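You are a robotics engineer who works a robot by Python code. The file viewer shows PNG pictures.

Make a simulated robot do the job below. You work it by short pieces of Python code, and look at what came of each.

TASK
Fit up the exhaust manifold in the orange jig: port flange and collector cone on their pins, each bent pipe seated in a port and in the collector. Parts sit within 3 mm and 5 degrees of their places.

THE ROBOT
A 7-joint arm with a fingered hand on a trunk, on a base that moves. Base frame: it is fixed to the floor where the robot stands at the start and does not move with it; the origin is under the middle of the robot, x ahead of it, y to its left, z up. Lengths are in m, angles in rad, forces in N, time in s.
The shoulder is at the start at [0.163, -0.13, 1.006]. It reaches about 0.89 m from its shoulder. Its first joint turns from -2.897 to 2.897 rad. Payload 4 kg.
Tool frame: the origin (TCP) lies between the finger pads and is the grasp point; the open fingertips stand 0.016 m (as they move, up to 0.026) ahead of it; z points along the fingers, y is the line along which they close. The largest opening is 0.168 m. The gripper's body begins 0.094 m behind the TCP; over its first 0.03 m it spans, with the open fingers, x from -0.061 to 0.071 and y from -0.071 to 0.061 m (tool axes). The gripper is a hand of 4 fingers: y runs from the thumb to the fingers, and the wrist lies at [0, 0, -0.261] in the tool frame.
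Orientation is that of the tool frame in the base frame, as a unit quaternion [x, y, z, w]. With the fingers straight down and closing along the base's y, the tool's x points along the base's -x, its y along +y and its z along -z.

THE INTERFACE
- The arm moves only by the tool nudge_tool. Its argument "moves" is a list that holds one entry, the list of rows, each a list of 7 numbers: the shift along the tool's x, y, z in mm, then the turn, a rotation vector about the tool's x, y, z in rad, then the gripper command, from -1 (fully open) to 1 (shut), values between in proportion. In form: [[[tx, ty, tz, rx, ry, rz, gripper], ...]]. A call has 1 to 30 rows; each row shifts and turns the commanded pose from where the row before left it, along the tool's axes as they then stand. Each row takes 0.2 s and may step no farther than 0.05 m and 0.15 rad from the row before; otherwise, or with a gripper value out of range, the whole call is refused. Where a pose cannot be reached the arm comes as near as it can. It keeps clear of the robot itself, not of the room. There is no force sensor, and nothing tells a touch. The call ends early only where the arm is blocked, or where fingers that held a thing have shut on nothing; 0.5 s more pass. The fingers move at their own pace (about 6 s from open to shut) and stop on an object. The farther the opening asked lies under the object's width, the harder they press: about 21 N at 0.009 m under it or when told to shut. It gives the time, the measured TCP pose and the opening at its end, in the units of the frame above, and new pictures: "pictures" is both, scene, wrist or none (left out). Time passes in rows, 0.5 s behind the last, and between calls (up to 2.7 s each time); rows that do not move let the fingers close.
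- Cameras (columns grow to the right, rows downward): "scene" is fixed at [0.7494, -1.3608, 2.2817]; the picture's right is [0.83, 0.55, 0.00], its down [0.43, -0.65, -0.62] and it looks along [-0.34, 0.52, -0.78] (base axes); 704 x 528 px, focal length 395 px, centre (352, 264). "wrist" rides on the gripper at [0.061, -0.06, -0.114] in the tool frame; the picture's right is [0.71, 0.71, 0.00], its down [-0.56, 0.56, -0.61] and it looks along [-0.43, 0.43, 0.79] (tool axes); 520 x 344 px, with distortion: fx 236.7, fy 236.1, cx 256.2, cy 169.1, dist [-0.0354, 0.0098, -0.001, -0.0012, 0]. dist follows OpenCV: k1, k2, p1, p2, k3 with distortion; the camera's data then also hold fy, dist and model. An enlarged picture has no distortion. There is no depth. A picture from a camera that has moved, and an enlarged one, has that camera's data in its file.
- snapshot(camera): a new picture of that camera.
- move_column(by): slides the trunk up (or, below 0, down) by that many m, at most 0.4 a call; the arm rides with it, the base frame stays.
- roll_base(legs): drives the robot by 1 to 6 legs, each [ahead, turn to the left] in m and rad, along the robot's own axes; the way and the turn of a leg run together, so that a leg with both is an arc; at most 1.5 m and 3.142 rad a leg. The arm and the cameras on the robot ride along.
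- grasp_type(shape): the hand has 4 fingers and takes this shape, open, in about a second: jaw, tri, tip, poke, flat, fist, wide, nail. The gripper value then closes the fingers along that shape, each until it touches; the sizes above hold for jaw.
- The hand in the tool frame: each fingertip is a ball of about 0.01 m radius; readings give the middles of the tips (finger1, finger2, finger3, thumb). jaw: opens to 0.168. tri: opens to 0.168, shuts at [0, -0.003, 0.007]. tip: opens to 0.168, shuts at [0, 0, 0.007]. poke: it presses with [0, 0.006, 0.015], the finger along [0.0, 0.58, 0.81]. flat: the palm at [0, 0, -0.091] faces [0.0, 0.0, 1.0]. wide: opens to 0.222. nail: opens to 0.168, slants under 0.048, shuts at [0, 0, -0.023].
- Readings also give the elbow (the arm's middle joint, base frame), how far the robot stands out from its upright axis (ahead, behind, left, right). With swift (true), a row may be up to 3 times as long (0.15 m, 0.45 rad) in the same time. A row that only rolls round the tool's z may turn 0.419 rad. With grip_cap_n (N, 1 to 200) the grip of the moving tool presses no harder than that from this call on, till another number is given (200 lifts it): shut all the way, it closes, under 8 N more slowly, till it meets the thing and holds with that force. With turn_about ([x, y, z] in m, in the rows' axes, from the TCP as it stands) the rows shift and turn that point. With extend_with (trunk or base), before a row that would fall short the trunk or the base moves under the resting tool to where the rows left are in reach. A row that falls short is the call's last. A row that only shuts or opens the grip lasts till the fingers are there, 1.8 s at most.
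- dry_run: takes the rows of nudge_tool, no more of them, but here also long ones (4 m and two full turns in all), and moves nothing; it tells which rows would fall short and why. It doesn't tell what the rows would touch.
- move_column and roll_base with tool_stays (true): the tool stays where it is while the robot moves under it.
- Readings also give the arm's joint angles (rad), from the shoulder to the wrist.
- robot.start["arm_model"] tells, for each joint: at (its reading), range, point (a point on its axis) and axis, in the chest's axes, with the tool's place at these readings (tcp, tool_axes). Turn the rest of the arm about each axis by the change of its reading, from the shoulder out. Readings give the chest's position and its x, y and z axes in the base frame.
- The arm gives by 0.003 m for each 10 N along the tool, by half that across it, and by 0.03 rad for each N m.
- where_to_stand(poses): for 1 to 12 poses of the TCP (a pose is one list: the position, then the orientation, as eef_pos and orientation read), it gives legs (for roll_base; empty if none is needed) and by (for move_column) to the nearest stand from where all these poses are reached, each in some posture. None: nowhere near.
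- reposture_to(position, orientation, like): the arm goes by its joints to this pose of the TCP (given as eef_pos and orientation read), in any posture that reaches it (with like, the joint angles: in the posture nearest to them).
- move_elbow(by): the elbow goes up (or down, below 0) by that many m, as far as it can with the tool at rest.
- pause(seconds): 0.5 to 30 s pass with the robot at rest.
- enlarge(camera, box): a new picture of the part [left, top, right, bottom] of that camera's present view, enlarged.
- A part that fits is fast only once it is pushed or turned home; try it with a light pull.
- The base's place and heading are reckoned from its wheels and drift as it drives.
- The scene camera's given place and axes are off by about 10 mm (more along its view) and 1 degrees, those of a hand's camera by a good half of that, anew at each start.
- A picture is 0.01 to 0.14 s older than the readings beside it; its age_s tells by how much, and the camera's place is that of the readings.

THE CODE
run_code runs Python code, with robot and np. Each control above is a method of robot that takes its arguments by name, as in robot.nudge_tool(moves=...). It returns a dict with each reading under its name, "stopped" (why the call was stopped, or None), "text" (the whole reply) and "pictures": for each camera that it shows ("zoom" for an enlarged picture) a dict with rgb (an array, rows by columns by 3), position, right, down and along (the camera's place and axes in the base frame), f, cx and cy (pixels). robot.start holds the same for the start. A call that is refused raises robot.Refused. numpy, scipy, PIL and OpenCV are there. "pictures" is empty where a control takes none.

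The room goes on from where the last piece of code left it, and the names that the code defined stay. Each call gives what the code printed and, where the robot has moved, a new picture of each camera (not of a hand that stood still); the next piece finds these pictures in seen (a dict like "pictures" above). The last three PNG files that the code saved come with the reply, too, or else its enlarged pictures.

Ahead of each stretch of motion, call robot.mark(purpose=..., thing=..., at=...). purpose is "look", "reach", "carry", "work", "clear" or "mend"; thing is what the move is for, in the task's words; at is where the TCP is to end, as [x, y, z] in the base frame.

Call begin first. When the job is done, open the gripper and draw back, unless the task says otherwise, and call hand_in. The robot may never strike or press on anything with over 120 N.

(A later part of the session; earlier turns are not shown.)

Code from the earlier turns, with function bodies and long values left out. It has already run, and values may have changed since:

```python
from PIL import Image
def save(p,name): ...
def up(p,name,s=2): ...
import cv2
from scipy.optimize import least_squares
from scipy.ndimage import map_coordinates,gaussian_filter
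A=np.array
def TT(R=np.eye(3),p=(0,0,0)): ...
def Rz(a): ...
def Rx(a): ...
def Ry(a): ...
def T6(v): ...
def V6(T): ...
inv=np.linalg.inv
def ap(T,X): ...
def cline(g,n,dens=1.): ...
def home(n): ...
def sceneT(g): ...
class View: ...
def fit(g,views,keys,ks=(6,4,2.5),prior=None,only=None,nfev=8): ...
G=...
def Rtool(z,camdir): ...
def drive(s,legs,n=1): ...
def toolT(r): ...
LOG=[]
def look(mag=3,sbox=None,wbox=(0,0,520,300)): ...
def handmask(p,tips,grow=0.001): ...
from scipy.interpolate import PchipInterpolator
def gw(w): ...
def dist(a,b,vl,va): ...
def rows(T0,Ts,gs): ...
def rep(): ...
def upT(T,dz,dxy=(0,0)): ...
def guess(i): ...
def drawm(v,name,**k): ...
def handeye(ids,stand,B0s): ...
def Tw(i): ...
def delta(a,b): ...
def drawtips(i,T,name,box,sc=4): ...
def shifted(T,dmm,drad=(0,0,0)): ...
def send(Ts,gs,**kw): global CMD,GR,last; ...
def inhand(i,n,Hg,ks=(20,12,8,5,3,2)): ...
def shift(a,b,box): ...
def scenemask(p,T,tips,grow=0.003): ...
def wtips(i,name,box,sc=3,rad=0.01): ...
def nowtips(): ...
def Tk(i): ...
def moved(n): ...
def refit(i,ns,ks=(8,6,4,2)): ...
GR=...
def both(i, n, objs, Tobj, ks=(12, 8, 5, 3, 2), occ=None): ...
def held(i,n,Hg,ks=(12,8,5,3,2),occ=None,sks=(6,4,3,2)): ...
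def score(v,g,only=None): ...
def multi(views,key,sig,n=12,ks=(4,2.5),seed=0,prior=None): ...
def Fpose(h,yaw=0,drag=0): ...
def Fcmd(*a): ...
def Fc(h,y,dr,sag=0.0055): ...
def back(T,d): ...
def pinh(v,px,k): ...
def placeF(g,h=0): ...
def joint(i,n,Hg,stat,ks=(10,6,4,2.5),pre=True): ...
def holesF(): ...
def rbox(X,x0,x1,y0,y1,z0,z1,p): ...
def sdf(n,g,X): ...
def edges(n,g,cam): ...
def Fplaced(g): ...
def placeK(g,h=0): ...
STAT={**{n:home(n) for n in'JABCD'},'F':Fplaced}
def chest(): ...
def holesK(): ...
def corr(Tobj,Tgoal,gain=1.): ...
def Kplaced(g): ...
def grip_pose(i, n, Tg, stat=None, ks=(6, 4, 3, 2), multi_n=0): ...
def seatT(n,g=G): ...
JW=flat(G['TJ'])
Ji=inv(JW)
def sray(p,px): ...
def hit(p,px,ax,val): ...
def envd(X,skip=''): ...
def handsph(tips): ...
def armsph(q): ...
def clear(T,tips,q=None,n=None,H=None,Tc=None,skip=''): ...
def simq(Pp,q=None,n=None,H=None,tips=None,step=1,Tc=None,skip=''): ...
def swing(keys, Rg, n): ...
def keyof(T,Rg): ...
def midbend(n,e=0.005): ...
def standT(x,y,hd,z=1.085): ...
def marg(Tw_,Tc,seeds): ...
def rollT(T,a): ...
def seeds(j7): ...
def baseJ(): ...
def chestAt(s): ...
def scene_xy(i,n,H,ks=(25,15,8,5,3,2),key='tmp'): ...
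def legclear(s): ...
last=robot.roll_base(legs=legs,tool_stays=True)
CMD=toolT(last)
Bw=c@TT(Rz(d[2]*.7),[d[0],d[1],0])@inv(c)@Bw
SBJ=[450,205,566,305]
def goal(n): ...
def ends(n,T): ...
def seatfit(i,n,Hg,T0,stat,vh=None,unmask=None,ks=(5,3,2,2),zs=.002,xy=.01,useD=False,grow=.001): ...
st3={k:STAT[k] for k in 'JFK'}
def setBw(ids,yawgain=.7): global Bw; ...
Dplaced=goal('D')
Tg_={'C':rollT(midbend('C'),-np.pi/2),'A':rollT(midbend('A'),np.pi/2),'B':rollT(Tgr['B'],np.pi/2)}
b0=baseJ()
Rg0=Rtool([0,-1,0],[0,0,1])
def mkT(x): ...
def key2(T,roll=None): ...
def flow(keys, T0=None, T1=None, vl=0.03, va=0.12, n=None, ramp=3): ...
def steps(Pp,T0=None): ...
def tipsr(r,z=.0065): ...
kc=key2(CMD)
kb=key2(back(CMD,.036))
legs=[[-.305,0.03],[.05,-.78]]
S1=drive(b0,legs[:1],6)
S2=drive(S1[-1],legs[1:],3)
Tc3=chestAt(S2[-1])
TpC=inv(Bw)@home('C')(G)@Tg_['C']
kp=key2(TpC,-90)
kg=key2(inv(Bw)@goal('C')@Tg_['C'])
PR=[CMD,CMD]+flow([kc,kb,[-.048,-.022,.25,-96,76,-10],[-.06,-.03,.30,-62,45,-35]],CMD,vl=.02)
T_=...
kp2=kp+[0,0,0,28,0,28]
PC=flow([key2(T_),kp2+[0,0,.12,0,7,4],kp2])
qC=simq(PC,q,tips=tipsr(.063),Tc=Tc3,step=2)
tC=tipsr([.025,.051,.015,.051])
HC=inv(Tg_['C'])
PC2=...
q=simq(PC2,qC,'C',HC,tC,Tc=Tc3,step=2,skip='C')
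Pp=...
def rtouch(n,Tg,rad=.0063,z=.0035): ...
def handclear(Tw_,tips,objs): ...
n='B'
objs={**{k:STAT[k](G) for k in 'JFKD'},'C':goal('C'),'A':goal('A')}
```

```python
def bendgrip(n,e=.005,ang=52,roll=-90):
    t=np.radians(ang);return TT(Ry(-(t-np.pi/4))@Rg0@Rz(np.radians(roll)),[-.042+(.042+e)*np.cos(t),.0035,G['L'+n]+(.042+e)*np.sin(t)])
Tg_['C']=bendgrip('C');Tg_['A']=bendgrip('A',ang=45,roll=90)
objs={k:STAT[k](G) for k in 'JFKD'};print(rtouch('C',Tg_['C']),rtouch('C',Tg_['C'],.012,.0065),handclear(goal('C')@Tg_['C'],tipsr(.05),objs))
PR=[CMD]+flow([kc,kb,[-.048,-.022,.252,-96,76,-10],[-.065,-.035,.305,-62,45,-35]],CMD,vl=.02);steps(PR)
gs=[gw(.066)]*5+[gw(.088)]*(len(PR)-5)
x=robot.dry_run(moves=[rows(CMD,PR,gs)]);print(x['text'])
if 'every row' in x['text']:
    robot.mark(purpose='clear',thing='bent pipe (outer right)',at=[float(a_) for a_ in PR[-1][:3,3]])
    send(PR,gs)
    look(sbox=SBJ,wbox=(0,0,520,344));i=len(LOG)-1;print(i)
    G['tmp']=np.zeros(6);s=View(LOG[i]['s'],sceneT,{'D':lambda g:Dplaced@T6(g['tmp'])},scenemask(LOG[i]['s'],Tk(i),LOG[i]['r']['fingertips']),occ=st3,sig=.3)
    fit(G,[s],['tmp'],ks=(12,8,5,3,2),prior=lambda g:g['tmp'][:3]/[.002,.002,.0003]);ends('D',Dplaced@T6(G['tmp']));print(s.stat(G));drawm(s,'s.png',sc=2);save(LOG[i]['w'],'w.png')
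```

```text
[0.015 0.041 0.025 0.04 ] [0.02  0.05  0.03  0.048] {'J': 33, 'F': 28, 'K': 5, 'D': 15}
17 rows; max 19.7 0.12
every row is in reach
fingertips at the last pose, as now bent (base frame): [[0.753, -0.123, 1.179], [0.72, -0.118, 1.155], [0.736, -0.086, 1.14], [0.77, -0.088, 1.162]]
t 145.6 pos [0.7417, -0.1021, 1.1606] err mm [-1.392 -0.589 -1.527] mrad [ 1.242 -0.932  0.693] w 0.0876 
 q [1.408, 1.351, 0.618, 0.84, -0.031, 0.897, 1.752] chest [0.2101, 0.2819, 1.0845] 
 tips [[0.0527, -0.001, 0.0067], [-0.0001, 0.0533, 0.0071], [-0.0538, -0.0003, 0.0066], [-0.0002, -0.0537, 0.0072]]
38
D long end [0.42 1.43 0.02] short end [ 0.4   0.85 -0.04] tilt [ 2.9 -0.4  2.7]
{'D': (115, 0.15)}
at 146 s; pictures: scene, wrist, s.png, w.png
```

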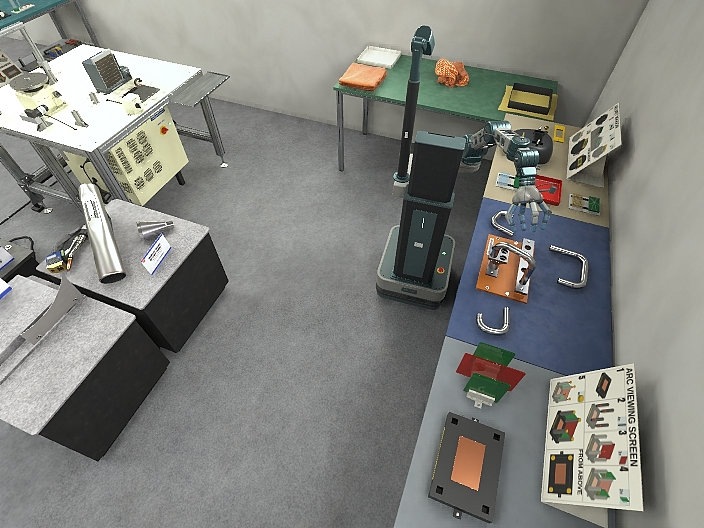

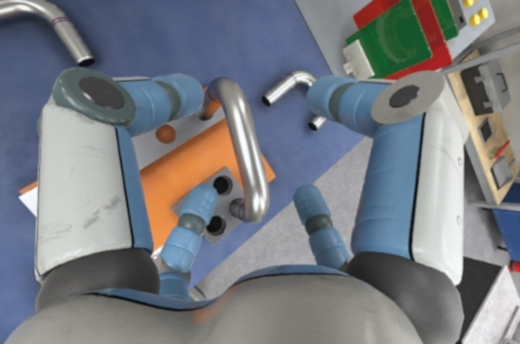

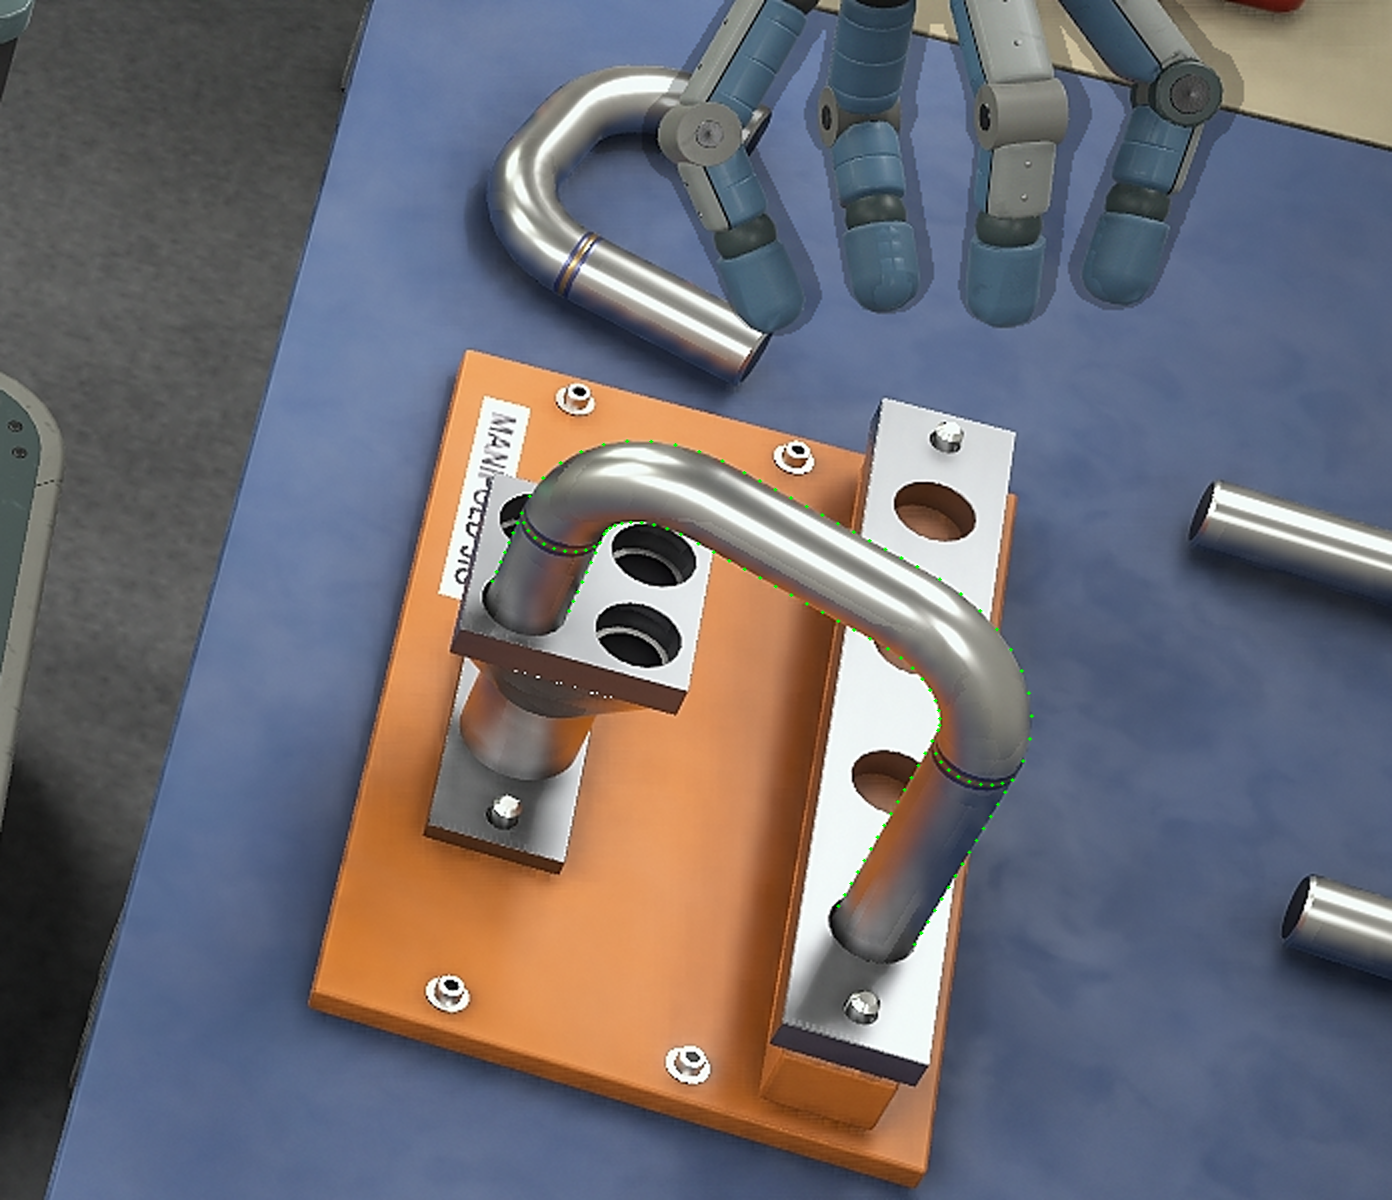

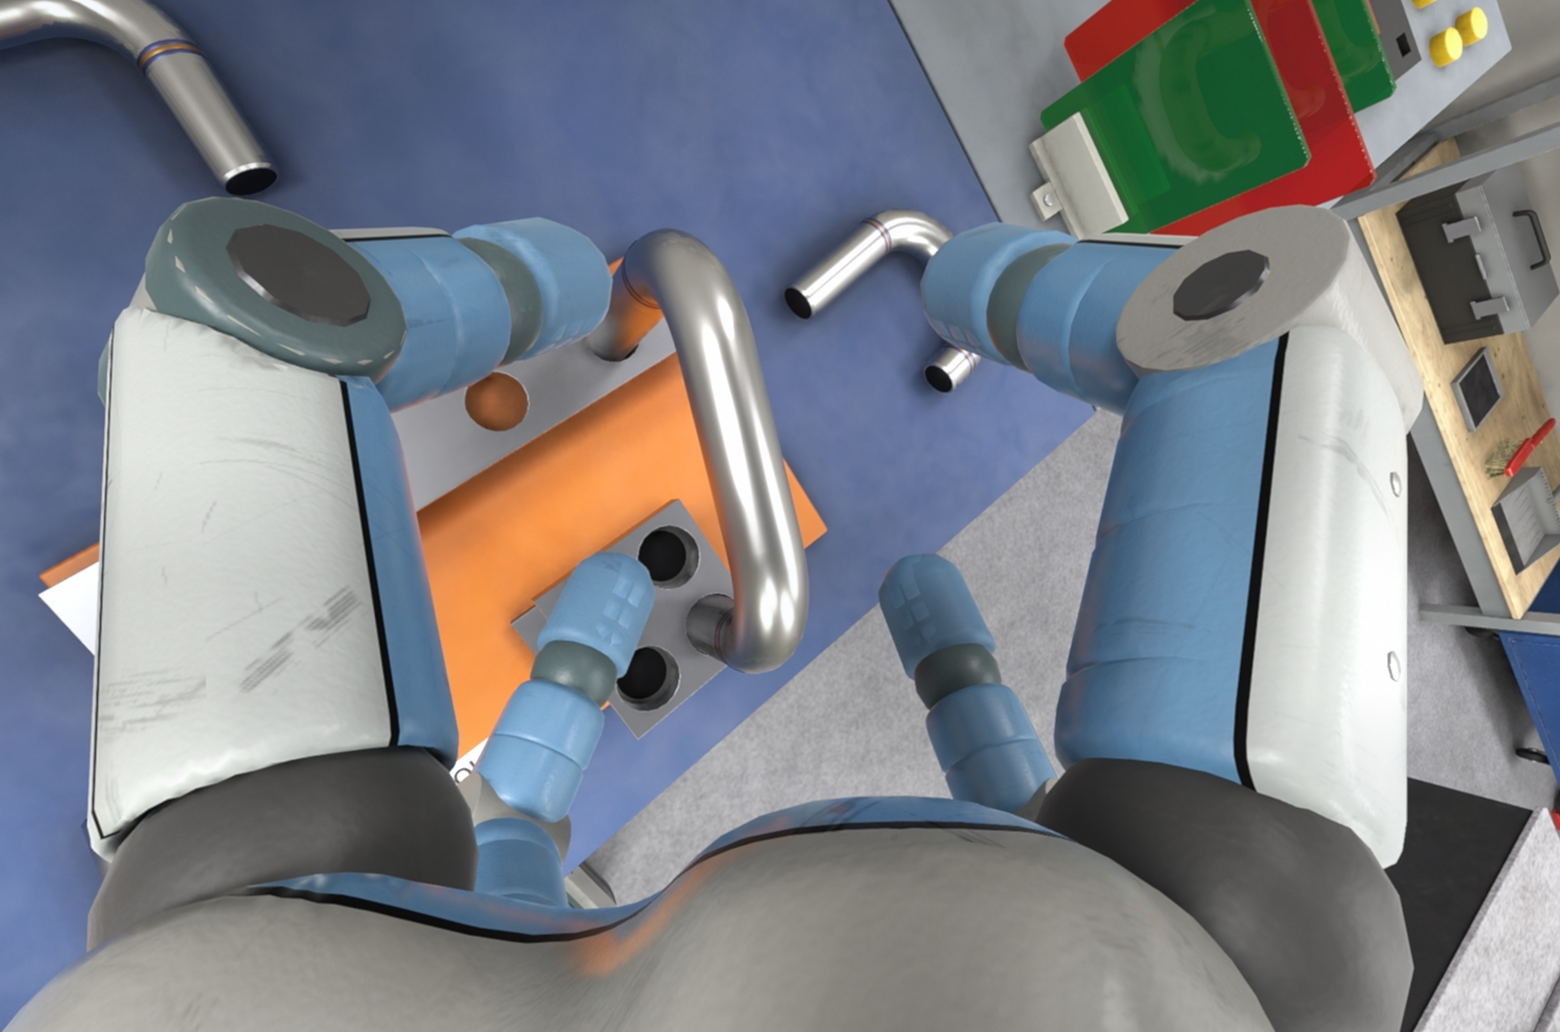

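```python
TD_seen=Dplaced@T6(G['tmp'])
b0=baseJ();legs=[[-.30,0.04]];S1=drive(b0,legs,8);print(S1[-1],A([legclear(s_) for s_ in S1]))
for s_ in S1: T_=chestAt(s_)@inv(chestAt(b0))@toolT(last);print(clear(T_,last['fingertips'],last['joint angles'],Tc=chestAt(s_)))
TpC=inv(Bw)@home('C')(G)@Tg_['C']
robot.mark(purpose='reach',thing='bent pipe (inner right)',at=[float(a_) for a_ in TpC[:3,3]])
last=robot.roll_base(legs=legs);print(last['text']);print(baseJ());CMD=toolT(last)
look(wbox=(0,0,520,344));i=len(LOG)-1;print(i);save(LOG[i]['w'],'w.png')
```

```text
[-0.484  0.138  1.693] [0.023 0.022 0.023 0.023 0.023 0.024 0.025 0.033]
hand:D 51 arm:left 77
hand:D 41 arm:left 75
hand:D 44 arm:left 72
hand:D 58 arm:left 68
hand:D 71 arm:left 65
hand:D 88 arm:table 80
hand:D 112 arm:table 80
hand:board 133 arm:table 80
t: 148.0
eef_pos: [0.8331, -0.3689, 1.1604]
orientation: [0.8, -0.461, 0.361, 0.131]
width: 0.0876
shape: jaw
fingertips: [[0.0527, -0.001, 0.0067], [-0.0001, 0.0533, 0.0071], [-0.0538, -0.0003, 0.0066], [-0.0002, -0.0537, 0.0072]]
joint angles: [1.407, 1.353, 0.618, 0.841, -0.031, 0.897, 1.752]
elbow: [0.5378, -0.0088, 1.2783]
trunk travel left (down, up): [-0.569, 0.021]
robot x, y, heading: [0.2903, 0.004, 1.862]
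stands out: [0.263, 0.566, 0.267, 0.487]
chest position: [0.2922, 0.0025, 1.0838]
chest axes: [[-0.2881, 0.9576, -0.0001], [-0.9576, -0.2881, 0.0001], [0.0, 0.0001, 1.0]]
[-0.491  0.151  1.68 ]
39
at 148 s; pictures: scene, wrist, w.png
```

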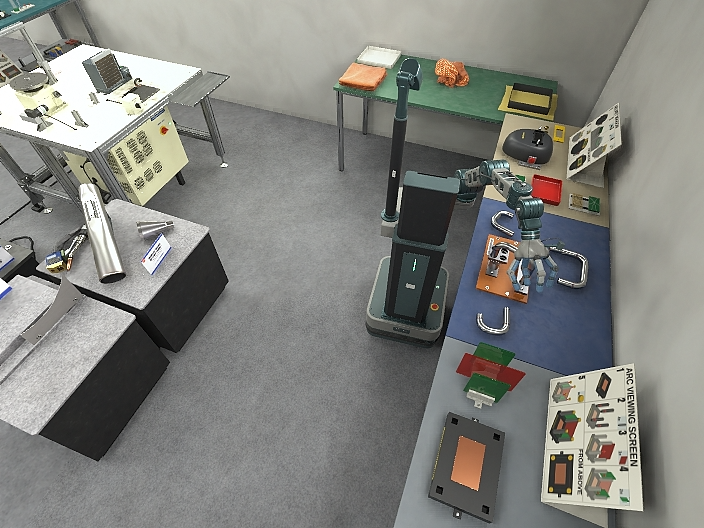

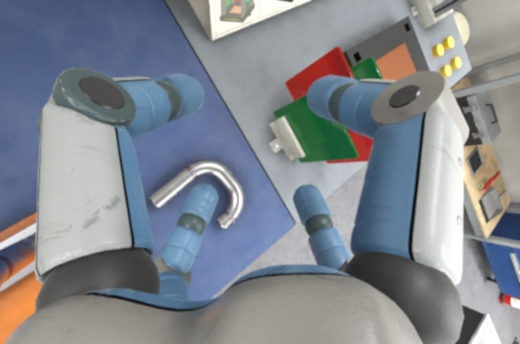

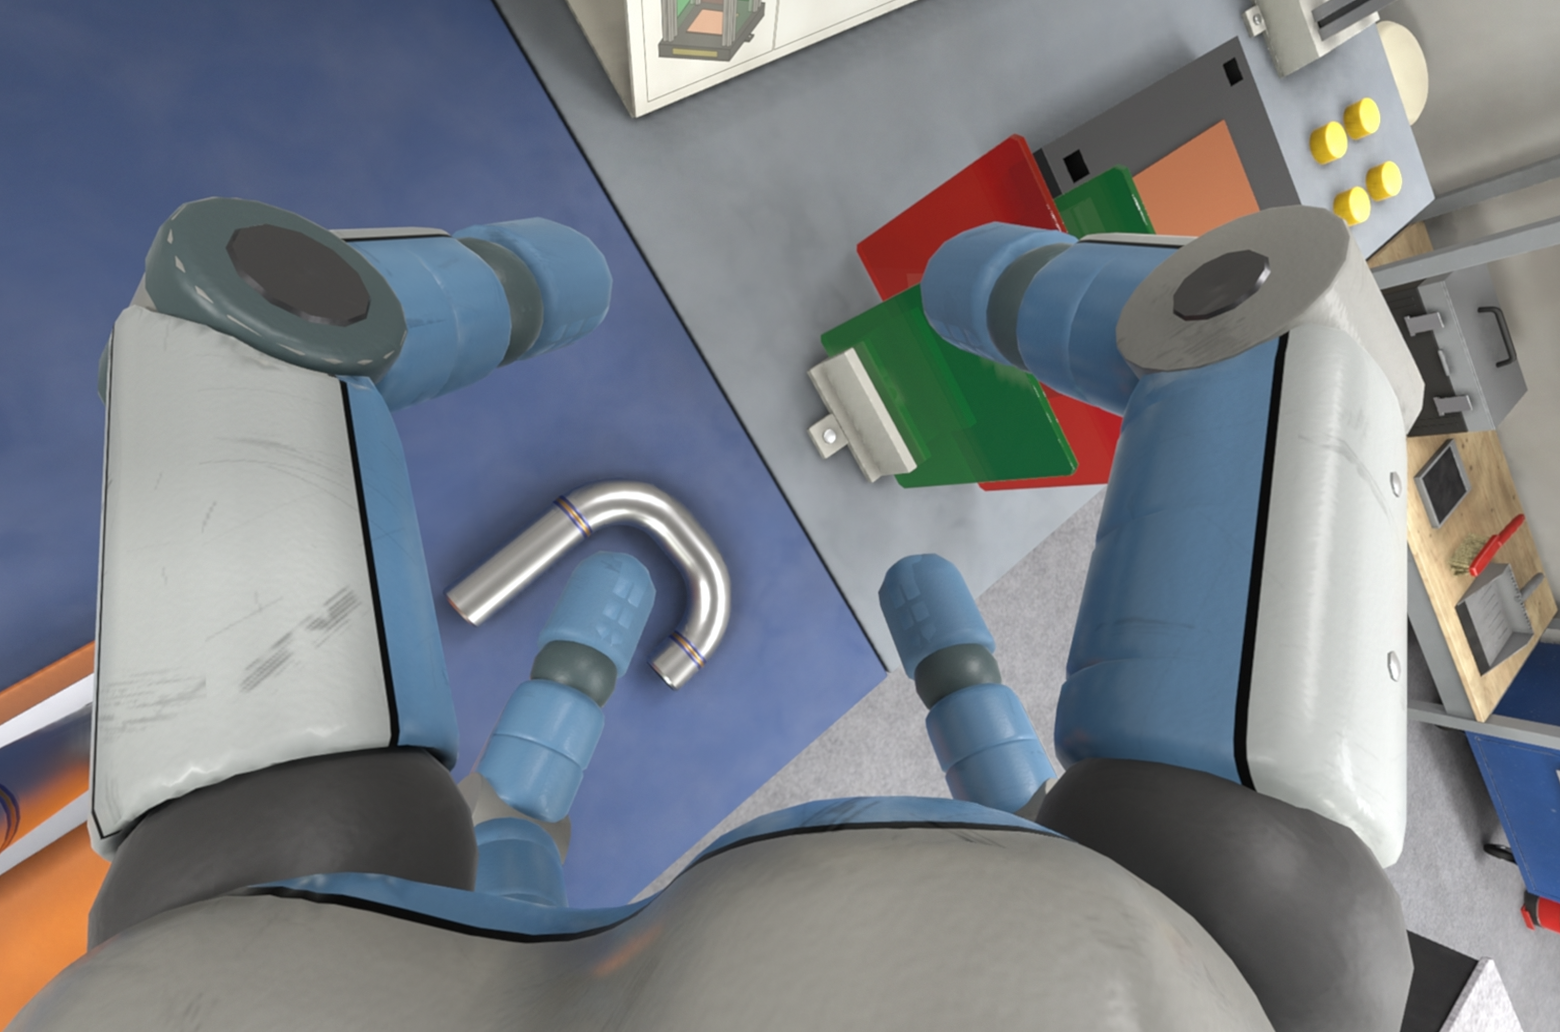

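```python
def locate(i,objs,occ=None,ks=(30,20,12,8,5,3,2),apply=True,n=10,sig=(.008,.008,.01)):
    global Bw
    d=LOG[i];T0=guess(i);c=TT(p=Tk(i)[:3,3]);M=lambda g:c@TT(Rz(g['pl'][2]),[g['pl'][0],g['pl'][1],0])@inv(c);G['pl']=np.zeros(3)
    v=View(d['w'],lambda g:M(g)@T0,objs,handmask(d['w'],d['r']['fingertips']),occ=occ)
    multi([v],'pl',A(sig),n=n,ks=(12,8,5,3));fit(G,[v],['pl'],ks=(3,2));print(G['pl']*1000,v.stat(G))
    if apply: Bw=M(G)@Bw;print(baseJ())
    return v
v=locate(39,{'C':STAT['C']},apply=False);drawm(v,'w.png',sc=1)
b0=baseJ()
for legs in([[.04,-.8]],[[.03,-.9]],[[.04,-1.0]],[[0,-.8]]):
    S_=drive(b0,legs,10);print(legs,S_[-1],ap(Ji@Bw@chestAt(S_[-1]),A([.06,0,0])),A([legclear(s_) for s_ in S_]))
```

```text
pl score 41.2 change [-1.111 -3.06   1.287]
[-1.169 -3.018  0.712] {'C': (89, 0.65)}
[[0.04, -0.8]] [-0.48   0.188  0.88 ] [-0.442  0.234  0.228] [0.024 0.02  0.02  0.025 0.034 0.045 0.053 0.06  0.065 0.067]
[[0.03, -0.9]] [-0.482  0.178  0.78 ] [-0.439  0.22   0.228] [0.024 0.021 0.025 0.035 0.048 0.06  0.069 0.076 0.079 0.08 ]
[[0.04, -1.0]] [-0.477  0.186  0.68 ] [-0.43   0.224  0.228] [0.023 0.021 0.026 0.038 0.052 0.063 0.07  0.074 0.075 0.073]
[[0, -0.8]] [-0.491  0.151  0.88 ] [-0.453  0.197  0.228] [0.026 0.025 0.03  0.04  0.054 0.068 0.08  0.09  0.098 0.103]
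at 148 s; pictures: w.png
```

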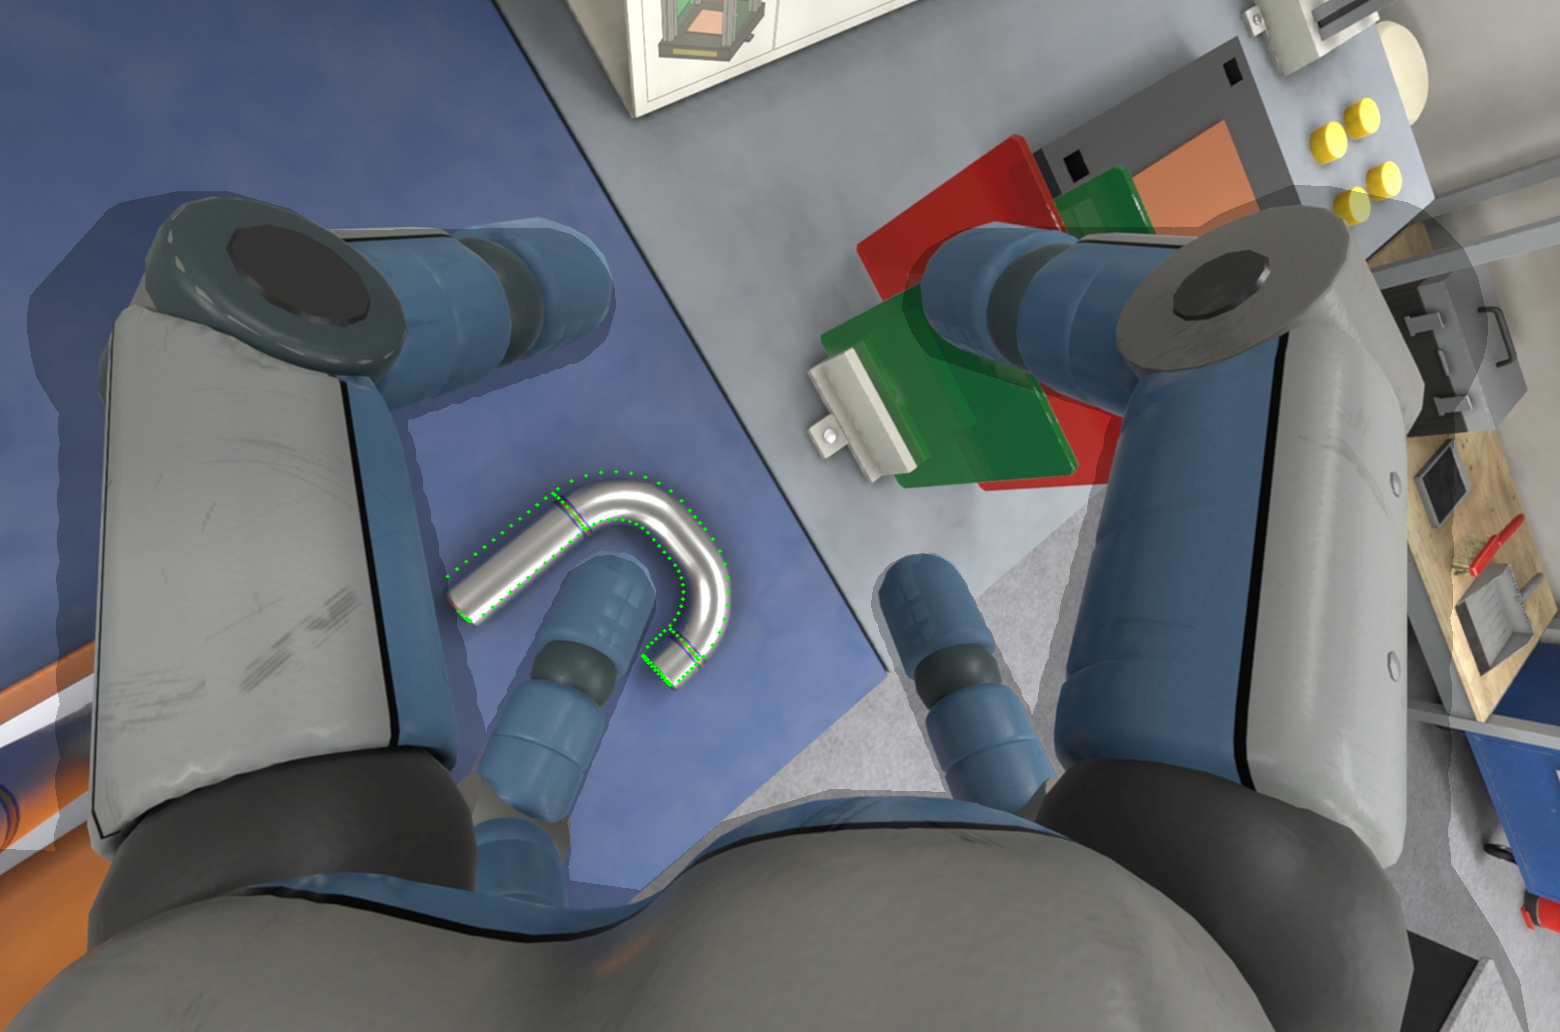

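```python
T39=toolT(last)
last=robot.roll_base(legs=[[0.04,-0.92]],tool_stays=True);print(last['text']);print(baseJ(),*delta(T39,toolT(last)));CMD=toolT(last)
look(sbox=[440,250,556,350],wbox=(0,0,520,344));i=len(LOG)-1;print(i);save(LOG[i]['w'],'w.png')
```

```text
t: 156.1
eef_pos: [0.8392, -0.3598, 1.1606]
orientation: [0.802, -0.458, 0.361, 0.13]
width: 0.0876
shape: jaw
fingertips: [[0.0527, -0.001, 0.0067], [-0.0001, 0.0533, 0.0071], [-0.0538, -0.0003, 0.0066], [-0.0002, -0.0537, 0.0072]]
joint angles: [0.681, 1.309, 0.396, 1.187, -0.171, 0.773, 1.742]
elbow: [0.5588, 0.0216, 1.3122]
trunk travel left (down, up): [-0.569, 0.021]
robot x, y, heading: [0.2987, 0.0434, 0.956]
stands out: [0.269, 0.264, 0.267, 0.726]
chest position: [0.299, 0.0411, 1.0837]
chest axes: [[0.5781, 0.8159, -0.0001], [-0.8159, 0.5781, 0.0002], [0.0002, 0.0, 1.0]]
[-0.476  0.188  0.774] [6.1 9.1 0.2] [-0.042  1.308  7.365]
40
at 156 s; pictures: scene, wrist, w.png
```

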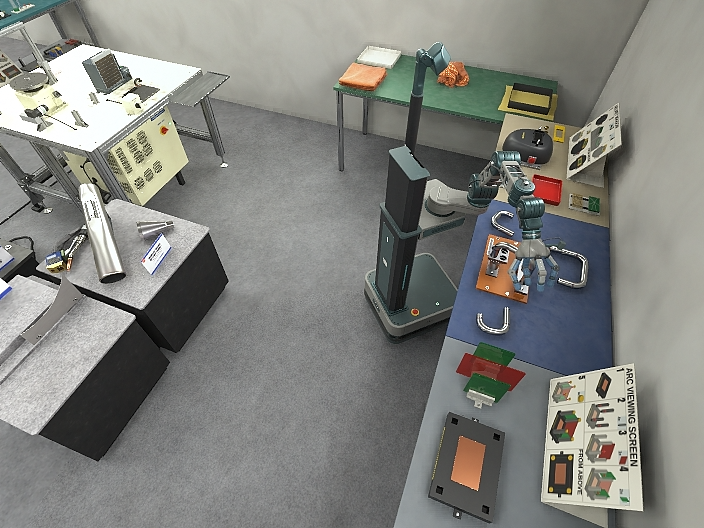

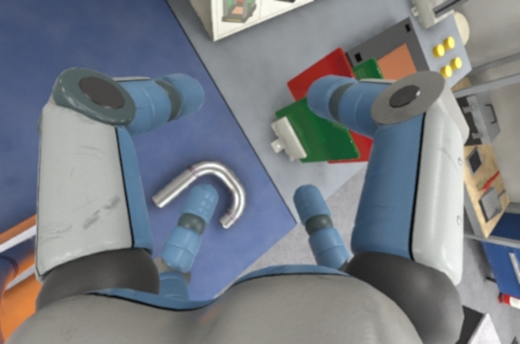

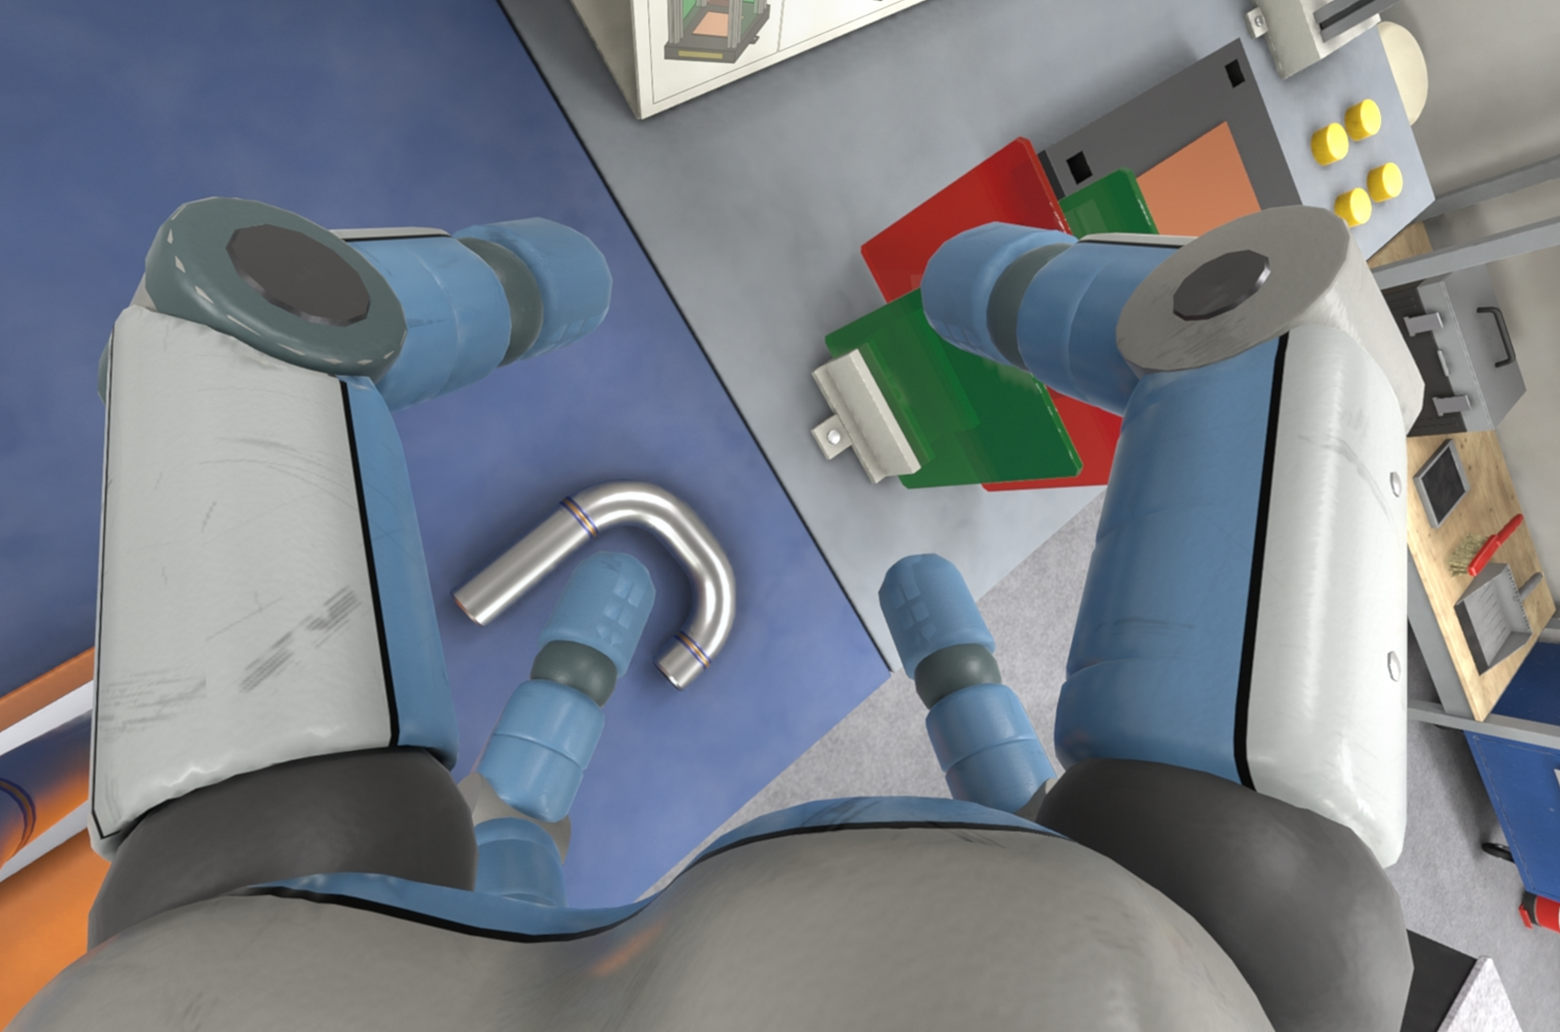

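```python
def band(n,T,cam):
    # where a lying pipe mirrors the horizon: the edges of its bright band
    C,Tn=cline(G,n,1.5);C=ap(T,C);Tn=Tn@T[:3,:3].T;b=np.cross(Tn,[0,0,1.]);b/=np.linalg.norm(b,axis=1)[:,None];u=np.cross(b,Tn);out=[]
    for sg_ in(1,-1):
        th=np.radians(np.linspace(0,89,179))*sg_;N=np.cos(th)[None,:,None]*u[:,None]+np.sin(th)[None,:,None]*b[:,None];X=C[:,None]+.014*N;w=cam-X;w/=np.linalg.norm(w,axis=2)[...,None]
        rz=2*(w*N).sum(2)*N[...,2]-w[...,2];j=np.argmax(rz<-.06,axis=1);k=np.arange(len(C));out.append((X[k,j],b*sg_,Tn))
    return [np.vstack(x) for x in zip(*out)]
def bandfit(i,n,Tp,ks=(16,12,8,5,4),free=(0,1,3),name=None):
    d=LOG[i];p=d['w'];im=gaussian_filter(p['rgb'][...,0].astype(float),.8);rb=gaussian_filter(p['rgb'][...,0].astype(float)-p['rgb'][...,2],.8);m=cv2.dilate(handmask(p,d['r']['fingertips']).astype(np.uint8),np.ones((9,9),np.uint8))>0
    T0=guess(i);c=TT(p=Tk(i)[:3,3]);M=lambda x:c@TT(Rz(x[3]),x[:3])@inv(c);x=np.zeros(4);free=list(free)
    def pr(x,X): Y=ap(inv(M(x)@T0),X);return Y[:,:2]/Y[:,2:]*p['f']+[p['cx'],p['cy']]
    def okk(u): ui=np.clip(u.astype(int),0,A(m.shape[::-1])-1);return ~m[ui[:,1],ui[:,0]]&(ui==u.astype(int)).all(1)
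    t=np.radians(np.linspace(-40,40,9));Wd=ap(Tp,np.vstack([np.c_[x0+.0145*np.sin(t),.0145*np.cos(t),0*t+G['L'+n]] for x0 in(0,-G['sp'+n])]));Wt=np.vstack([np.c_[np.cos(t),-np.sin(t),0*t]]*2)@Tp[:3,:3].T
    for k in ks:
        X,o_,Tn=band(n,Tp,(M(x)@T0)[:3,3]);u=pr(x,X);t2=pr(x,X+Tn*1e-4)-u;nr=np.c_[t2[:,1],-t2[:,0]];nr/=np.linalg.norm(nr,axis=1)[:,None];nr*=np.sign(((pr(x,X+o_*1e-4)-u)*nr).sum(1))[:,None]
        o=np.arange(-k,k+.01,.5);Pn=u[:,None]+o[None,:,None]*nr[:,None]-.5;g_=-np.gradient(np.log(map_coordinates(im,[Pn[...,1],Pn[...,0]],order=1,mode='nearest')+10),axis=1);tg=u+o[g_.argmax(1)][:,None]*nr;ok=okk(u)&okk(tg)
        uw=pr(x,Wd);t2=pr(x,Wd+Wt*1e-4)-uw;nw=np.c_[t2[:,1],-t2[:,0]];nw/=np.linalg.norm(nw,axis=1)[:,None];Pn=uw[:,None]+o[None,:,None]*nw[:,None]-.5;g_=map_coordinates(rb,[Pn[...,1],Pn[...,0]],order=1,mode='nearest');tw=uw+o[g_.argmax(1)][:,None]*nw;ow=okk(uw)&(g_.max(1)>15)
        XX=np.vstack([X[ok],Wd[ow]]);tt=np.vstack([tg[ok],tw[ow]]);nn=np.vstack([nr[ok],nw[ow]])
        def f(y): z=x.copy();z[free]=y;return np.r_[((pr(z,XX)-tt)*nn).sum(1),z/[.02,.02,.002,.02]]
        so=least_squares(f,x[free],loss='cauchy',f_scale=max(1.2,k/3),x_scale=1e-3);x[free]=so.x
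    print('hand vs kin',x*1000,len(XX),'pts, median',np.median(np.abs(so.fun)).round(2))
    if name:
        I=p['rgb'].copy()
        for a_ in pr(x,XX): cv2.circle(I,tuple(np.round(a_-.5).astype(int).tolist()),1,(0,255,0),-1)
        Image.fromarray(I).save(name)
    return M(x)
M=bandfit(40,'C',home('C')(G),name='w.png');bandfit(39,'C',home('C')(G))
Image.open('w.png').crop((350,400,850,750)).resize((1500,1050),Image.LANCZOS).save('w.png')
```

```text
hand vs kin [-1.795 -5.287  0.    -4.373] 140 pts, median 0.93
hand vs kin [ 1.829 -1.49   0.     3.809] 140 pts, median 0.99
at 156 s; pictures: w.png
```

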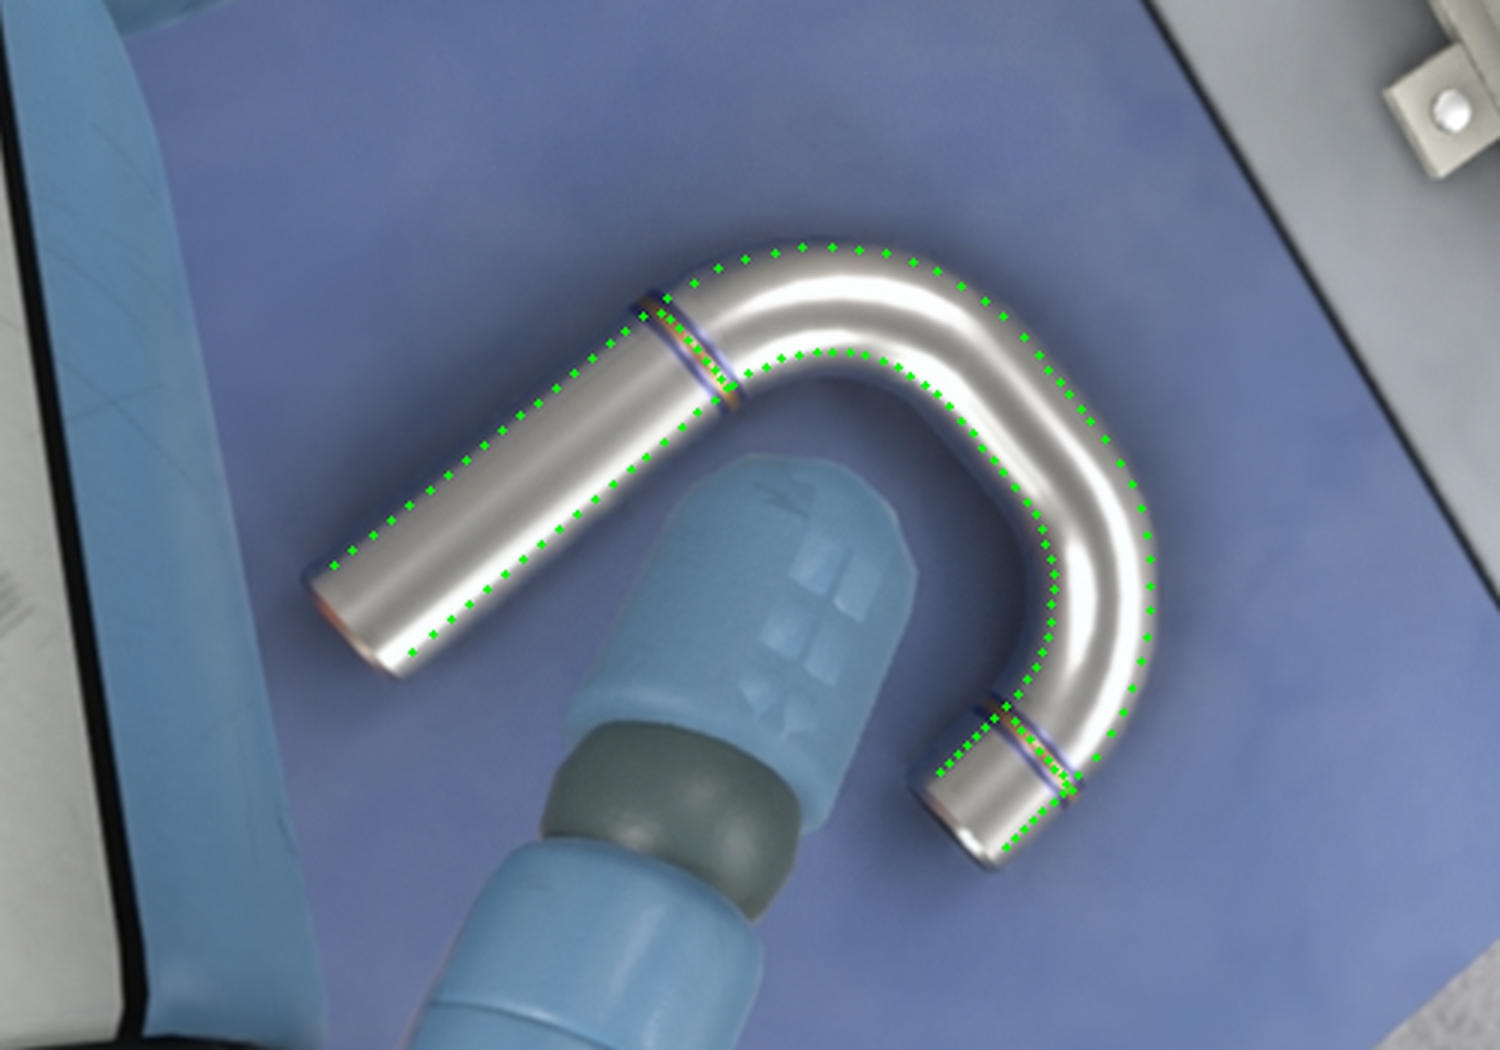

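```python
Bw=M@Bw
TpC=inv(Bw)@home('C')(G)@Tg_['C'];kc=key2(CMD);kp=key2(TpC,-55);print(kc,kp)
kp=kp+A([0,0,0,1,0,1])*(-57-kp[3]);print(kp,*delta(mkT(kp),TpC))
PC=flow([kc,kp+[0,0,.125,0,8,3],kp+[0,0,.04,0,0,0]],CMD);steps(PC)
q=simq(PC+[mkT(kp)],step=2)
x=robot.dry_run(moves=[rows(CMD,PC+[mkT(kp)],GR)]);print(x['text'])
if 'every row' in x['text']:
    robot.mark(purpose='reach',thing='bent pipe (inner right)',at=[float(a_) for a_ in TpC[:3,3]])
    send(PC,GR)
    SBC=[440,250,556,350];look(sbox=SBC);i=len(LOG)-1;print(i,clear(toolT(last),last['fingertips'],last['joint angles']))
    M=bandfit(i,'C',home('C')(G),ks=(24,16,10,7,6),name='w.png');up(LOG[i]['s'],'s.png',2)
```

```text
[ -0.02   -0.311   0.303 -60.214  45.121 -35.075] [ -0.037  -0.352   0.017 -54.827   0.    -55.   ]
[ -0.037  -0.352   0.017 -57.      0.    -57.173] [0. 0. 0.] [0. 0. 0.]
12 rows; max 28.5 0.114
0 [-0.021 -0.314  0.298] [ 0.71  1.28  0.41  1.16 -0.17  0.81  1.73] 0.0 hand:board 136 arm:table 79
2 [-0.026 -0.326  0.268] [ 0.85  1.13  0.51  1.02 -0.2   1.01  1.65] 0.0 hand:plates 122 arm:table 79
4 [-0.032 -0.34   0.226] [ 1.05  0.91  0.66  0.84 -0.22  1.24  1.57] 0.0 hand:plates 97 arm:table 79
6 [-0.036 -0.351  0.171] [ 1.25  0.67  0.85  0.66 -0.21  1.42  1.5 ] 0.0 hand:plates 77 arm:K 63
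8 [-0.037 -0.352  0.114] [ 1.36  0.51  1.03  0.52 -0.16  1.51  1.43] 0.0 hand:plates 72 arm:K 56
10 [-0.037 -0.352  0.067] [ 1.41  0.43  1.19  0.39 -0.1   1.56  1.38] 0.0 hand:C 29 arm:D 38
12 [-0.037 -0.352  0.017] [ 1.35  0.52  1.37  0.2  -0.1   1.57  1.36] 0.0 hand:table -0 arm:D -1
every row is in reach
fingertips at the last pose, as now bent (base frame): [[0.873, -0.433, 0.867], [0.799, -0.448, 0.867], [0.785, -0.374, 0.869], [0.859, -0.359, 0.867]]
t 158.9 pos [0.8316, -0.4026, 0.9129] err mm [ 1.335  0.7   -1.727] mrad [ 4.41   0.737 -0.741] w 0.0876 
 q [1.429, 0.419, 1.218, 0.367, -0.161, 1.56, 1.435] chest [0.2987, 0.0398, 1.086] 
 tips [[0.0527, -0.001, 0.0067], [-0.0001, 0.0533, 0.0071], [-0.0538, -0.0003, 0.0066], [-0.0002, -0.0537, 0.0072]]
41 hand:C 20 arm:D 36
hand vs kin [  0.851  -2.017   0.    -31.811] 107 pts, median 2.99
at 159 s; pictures: scene, wrist, w.png, s.png
```

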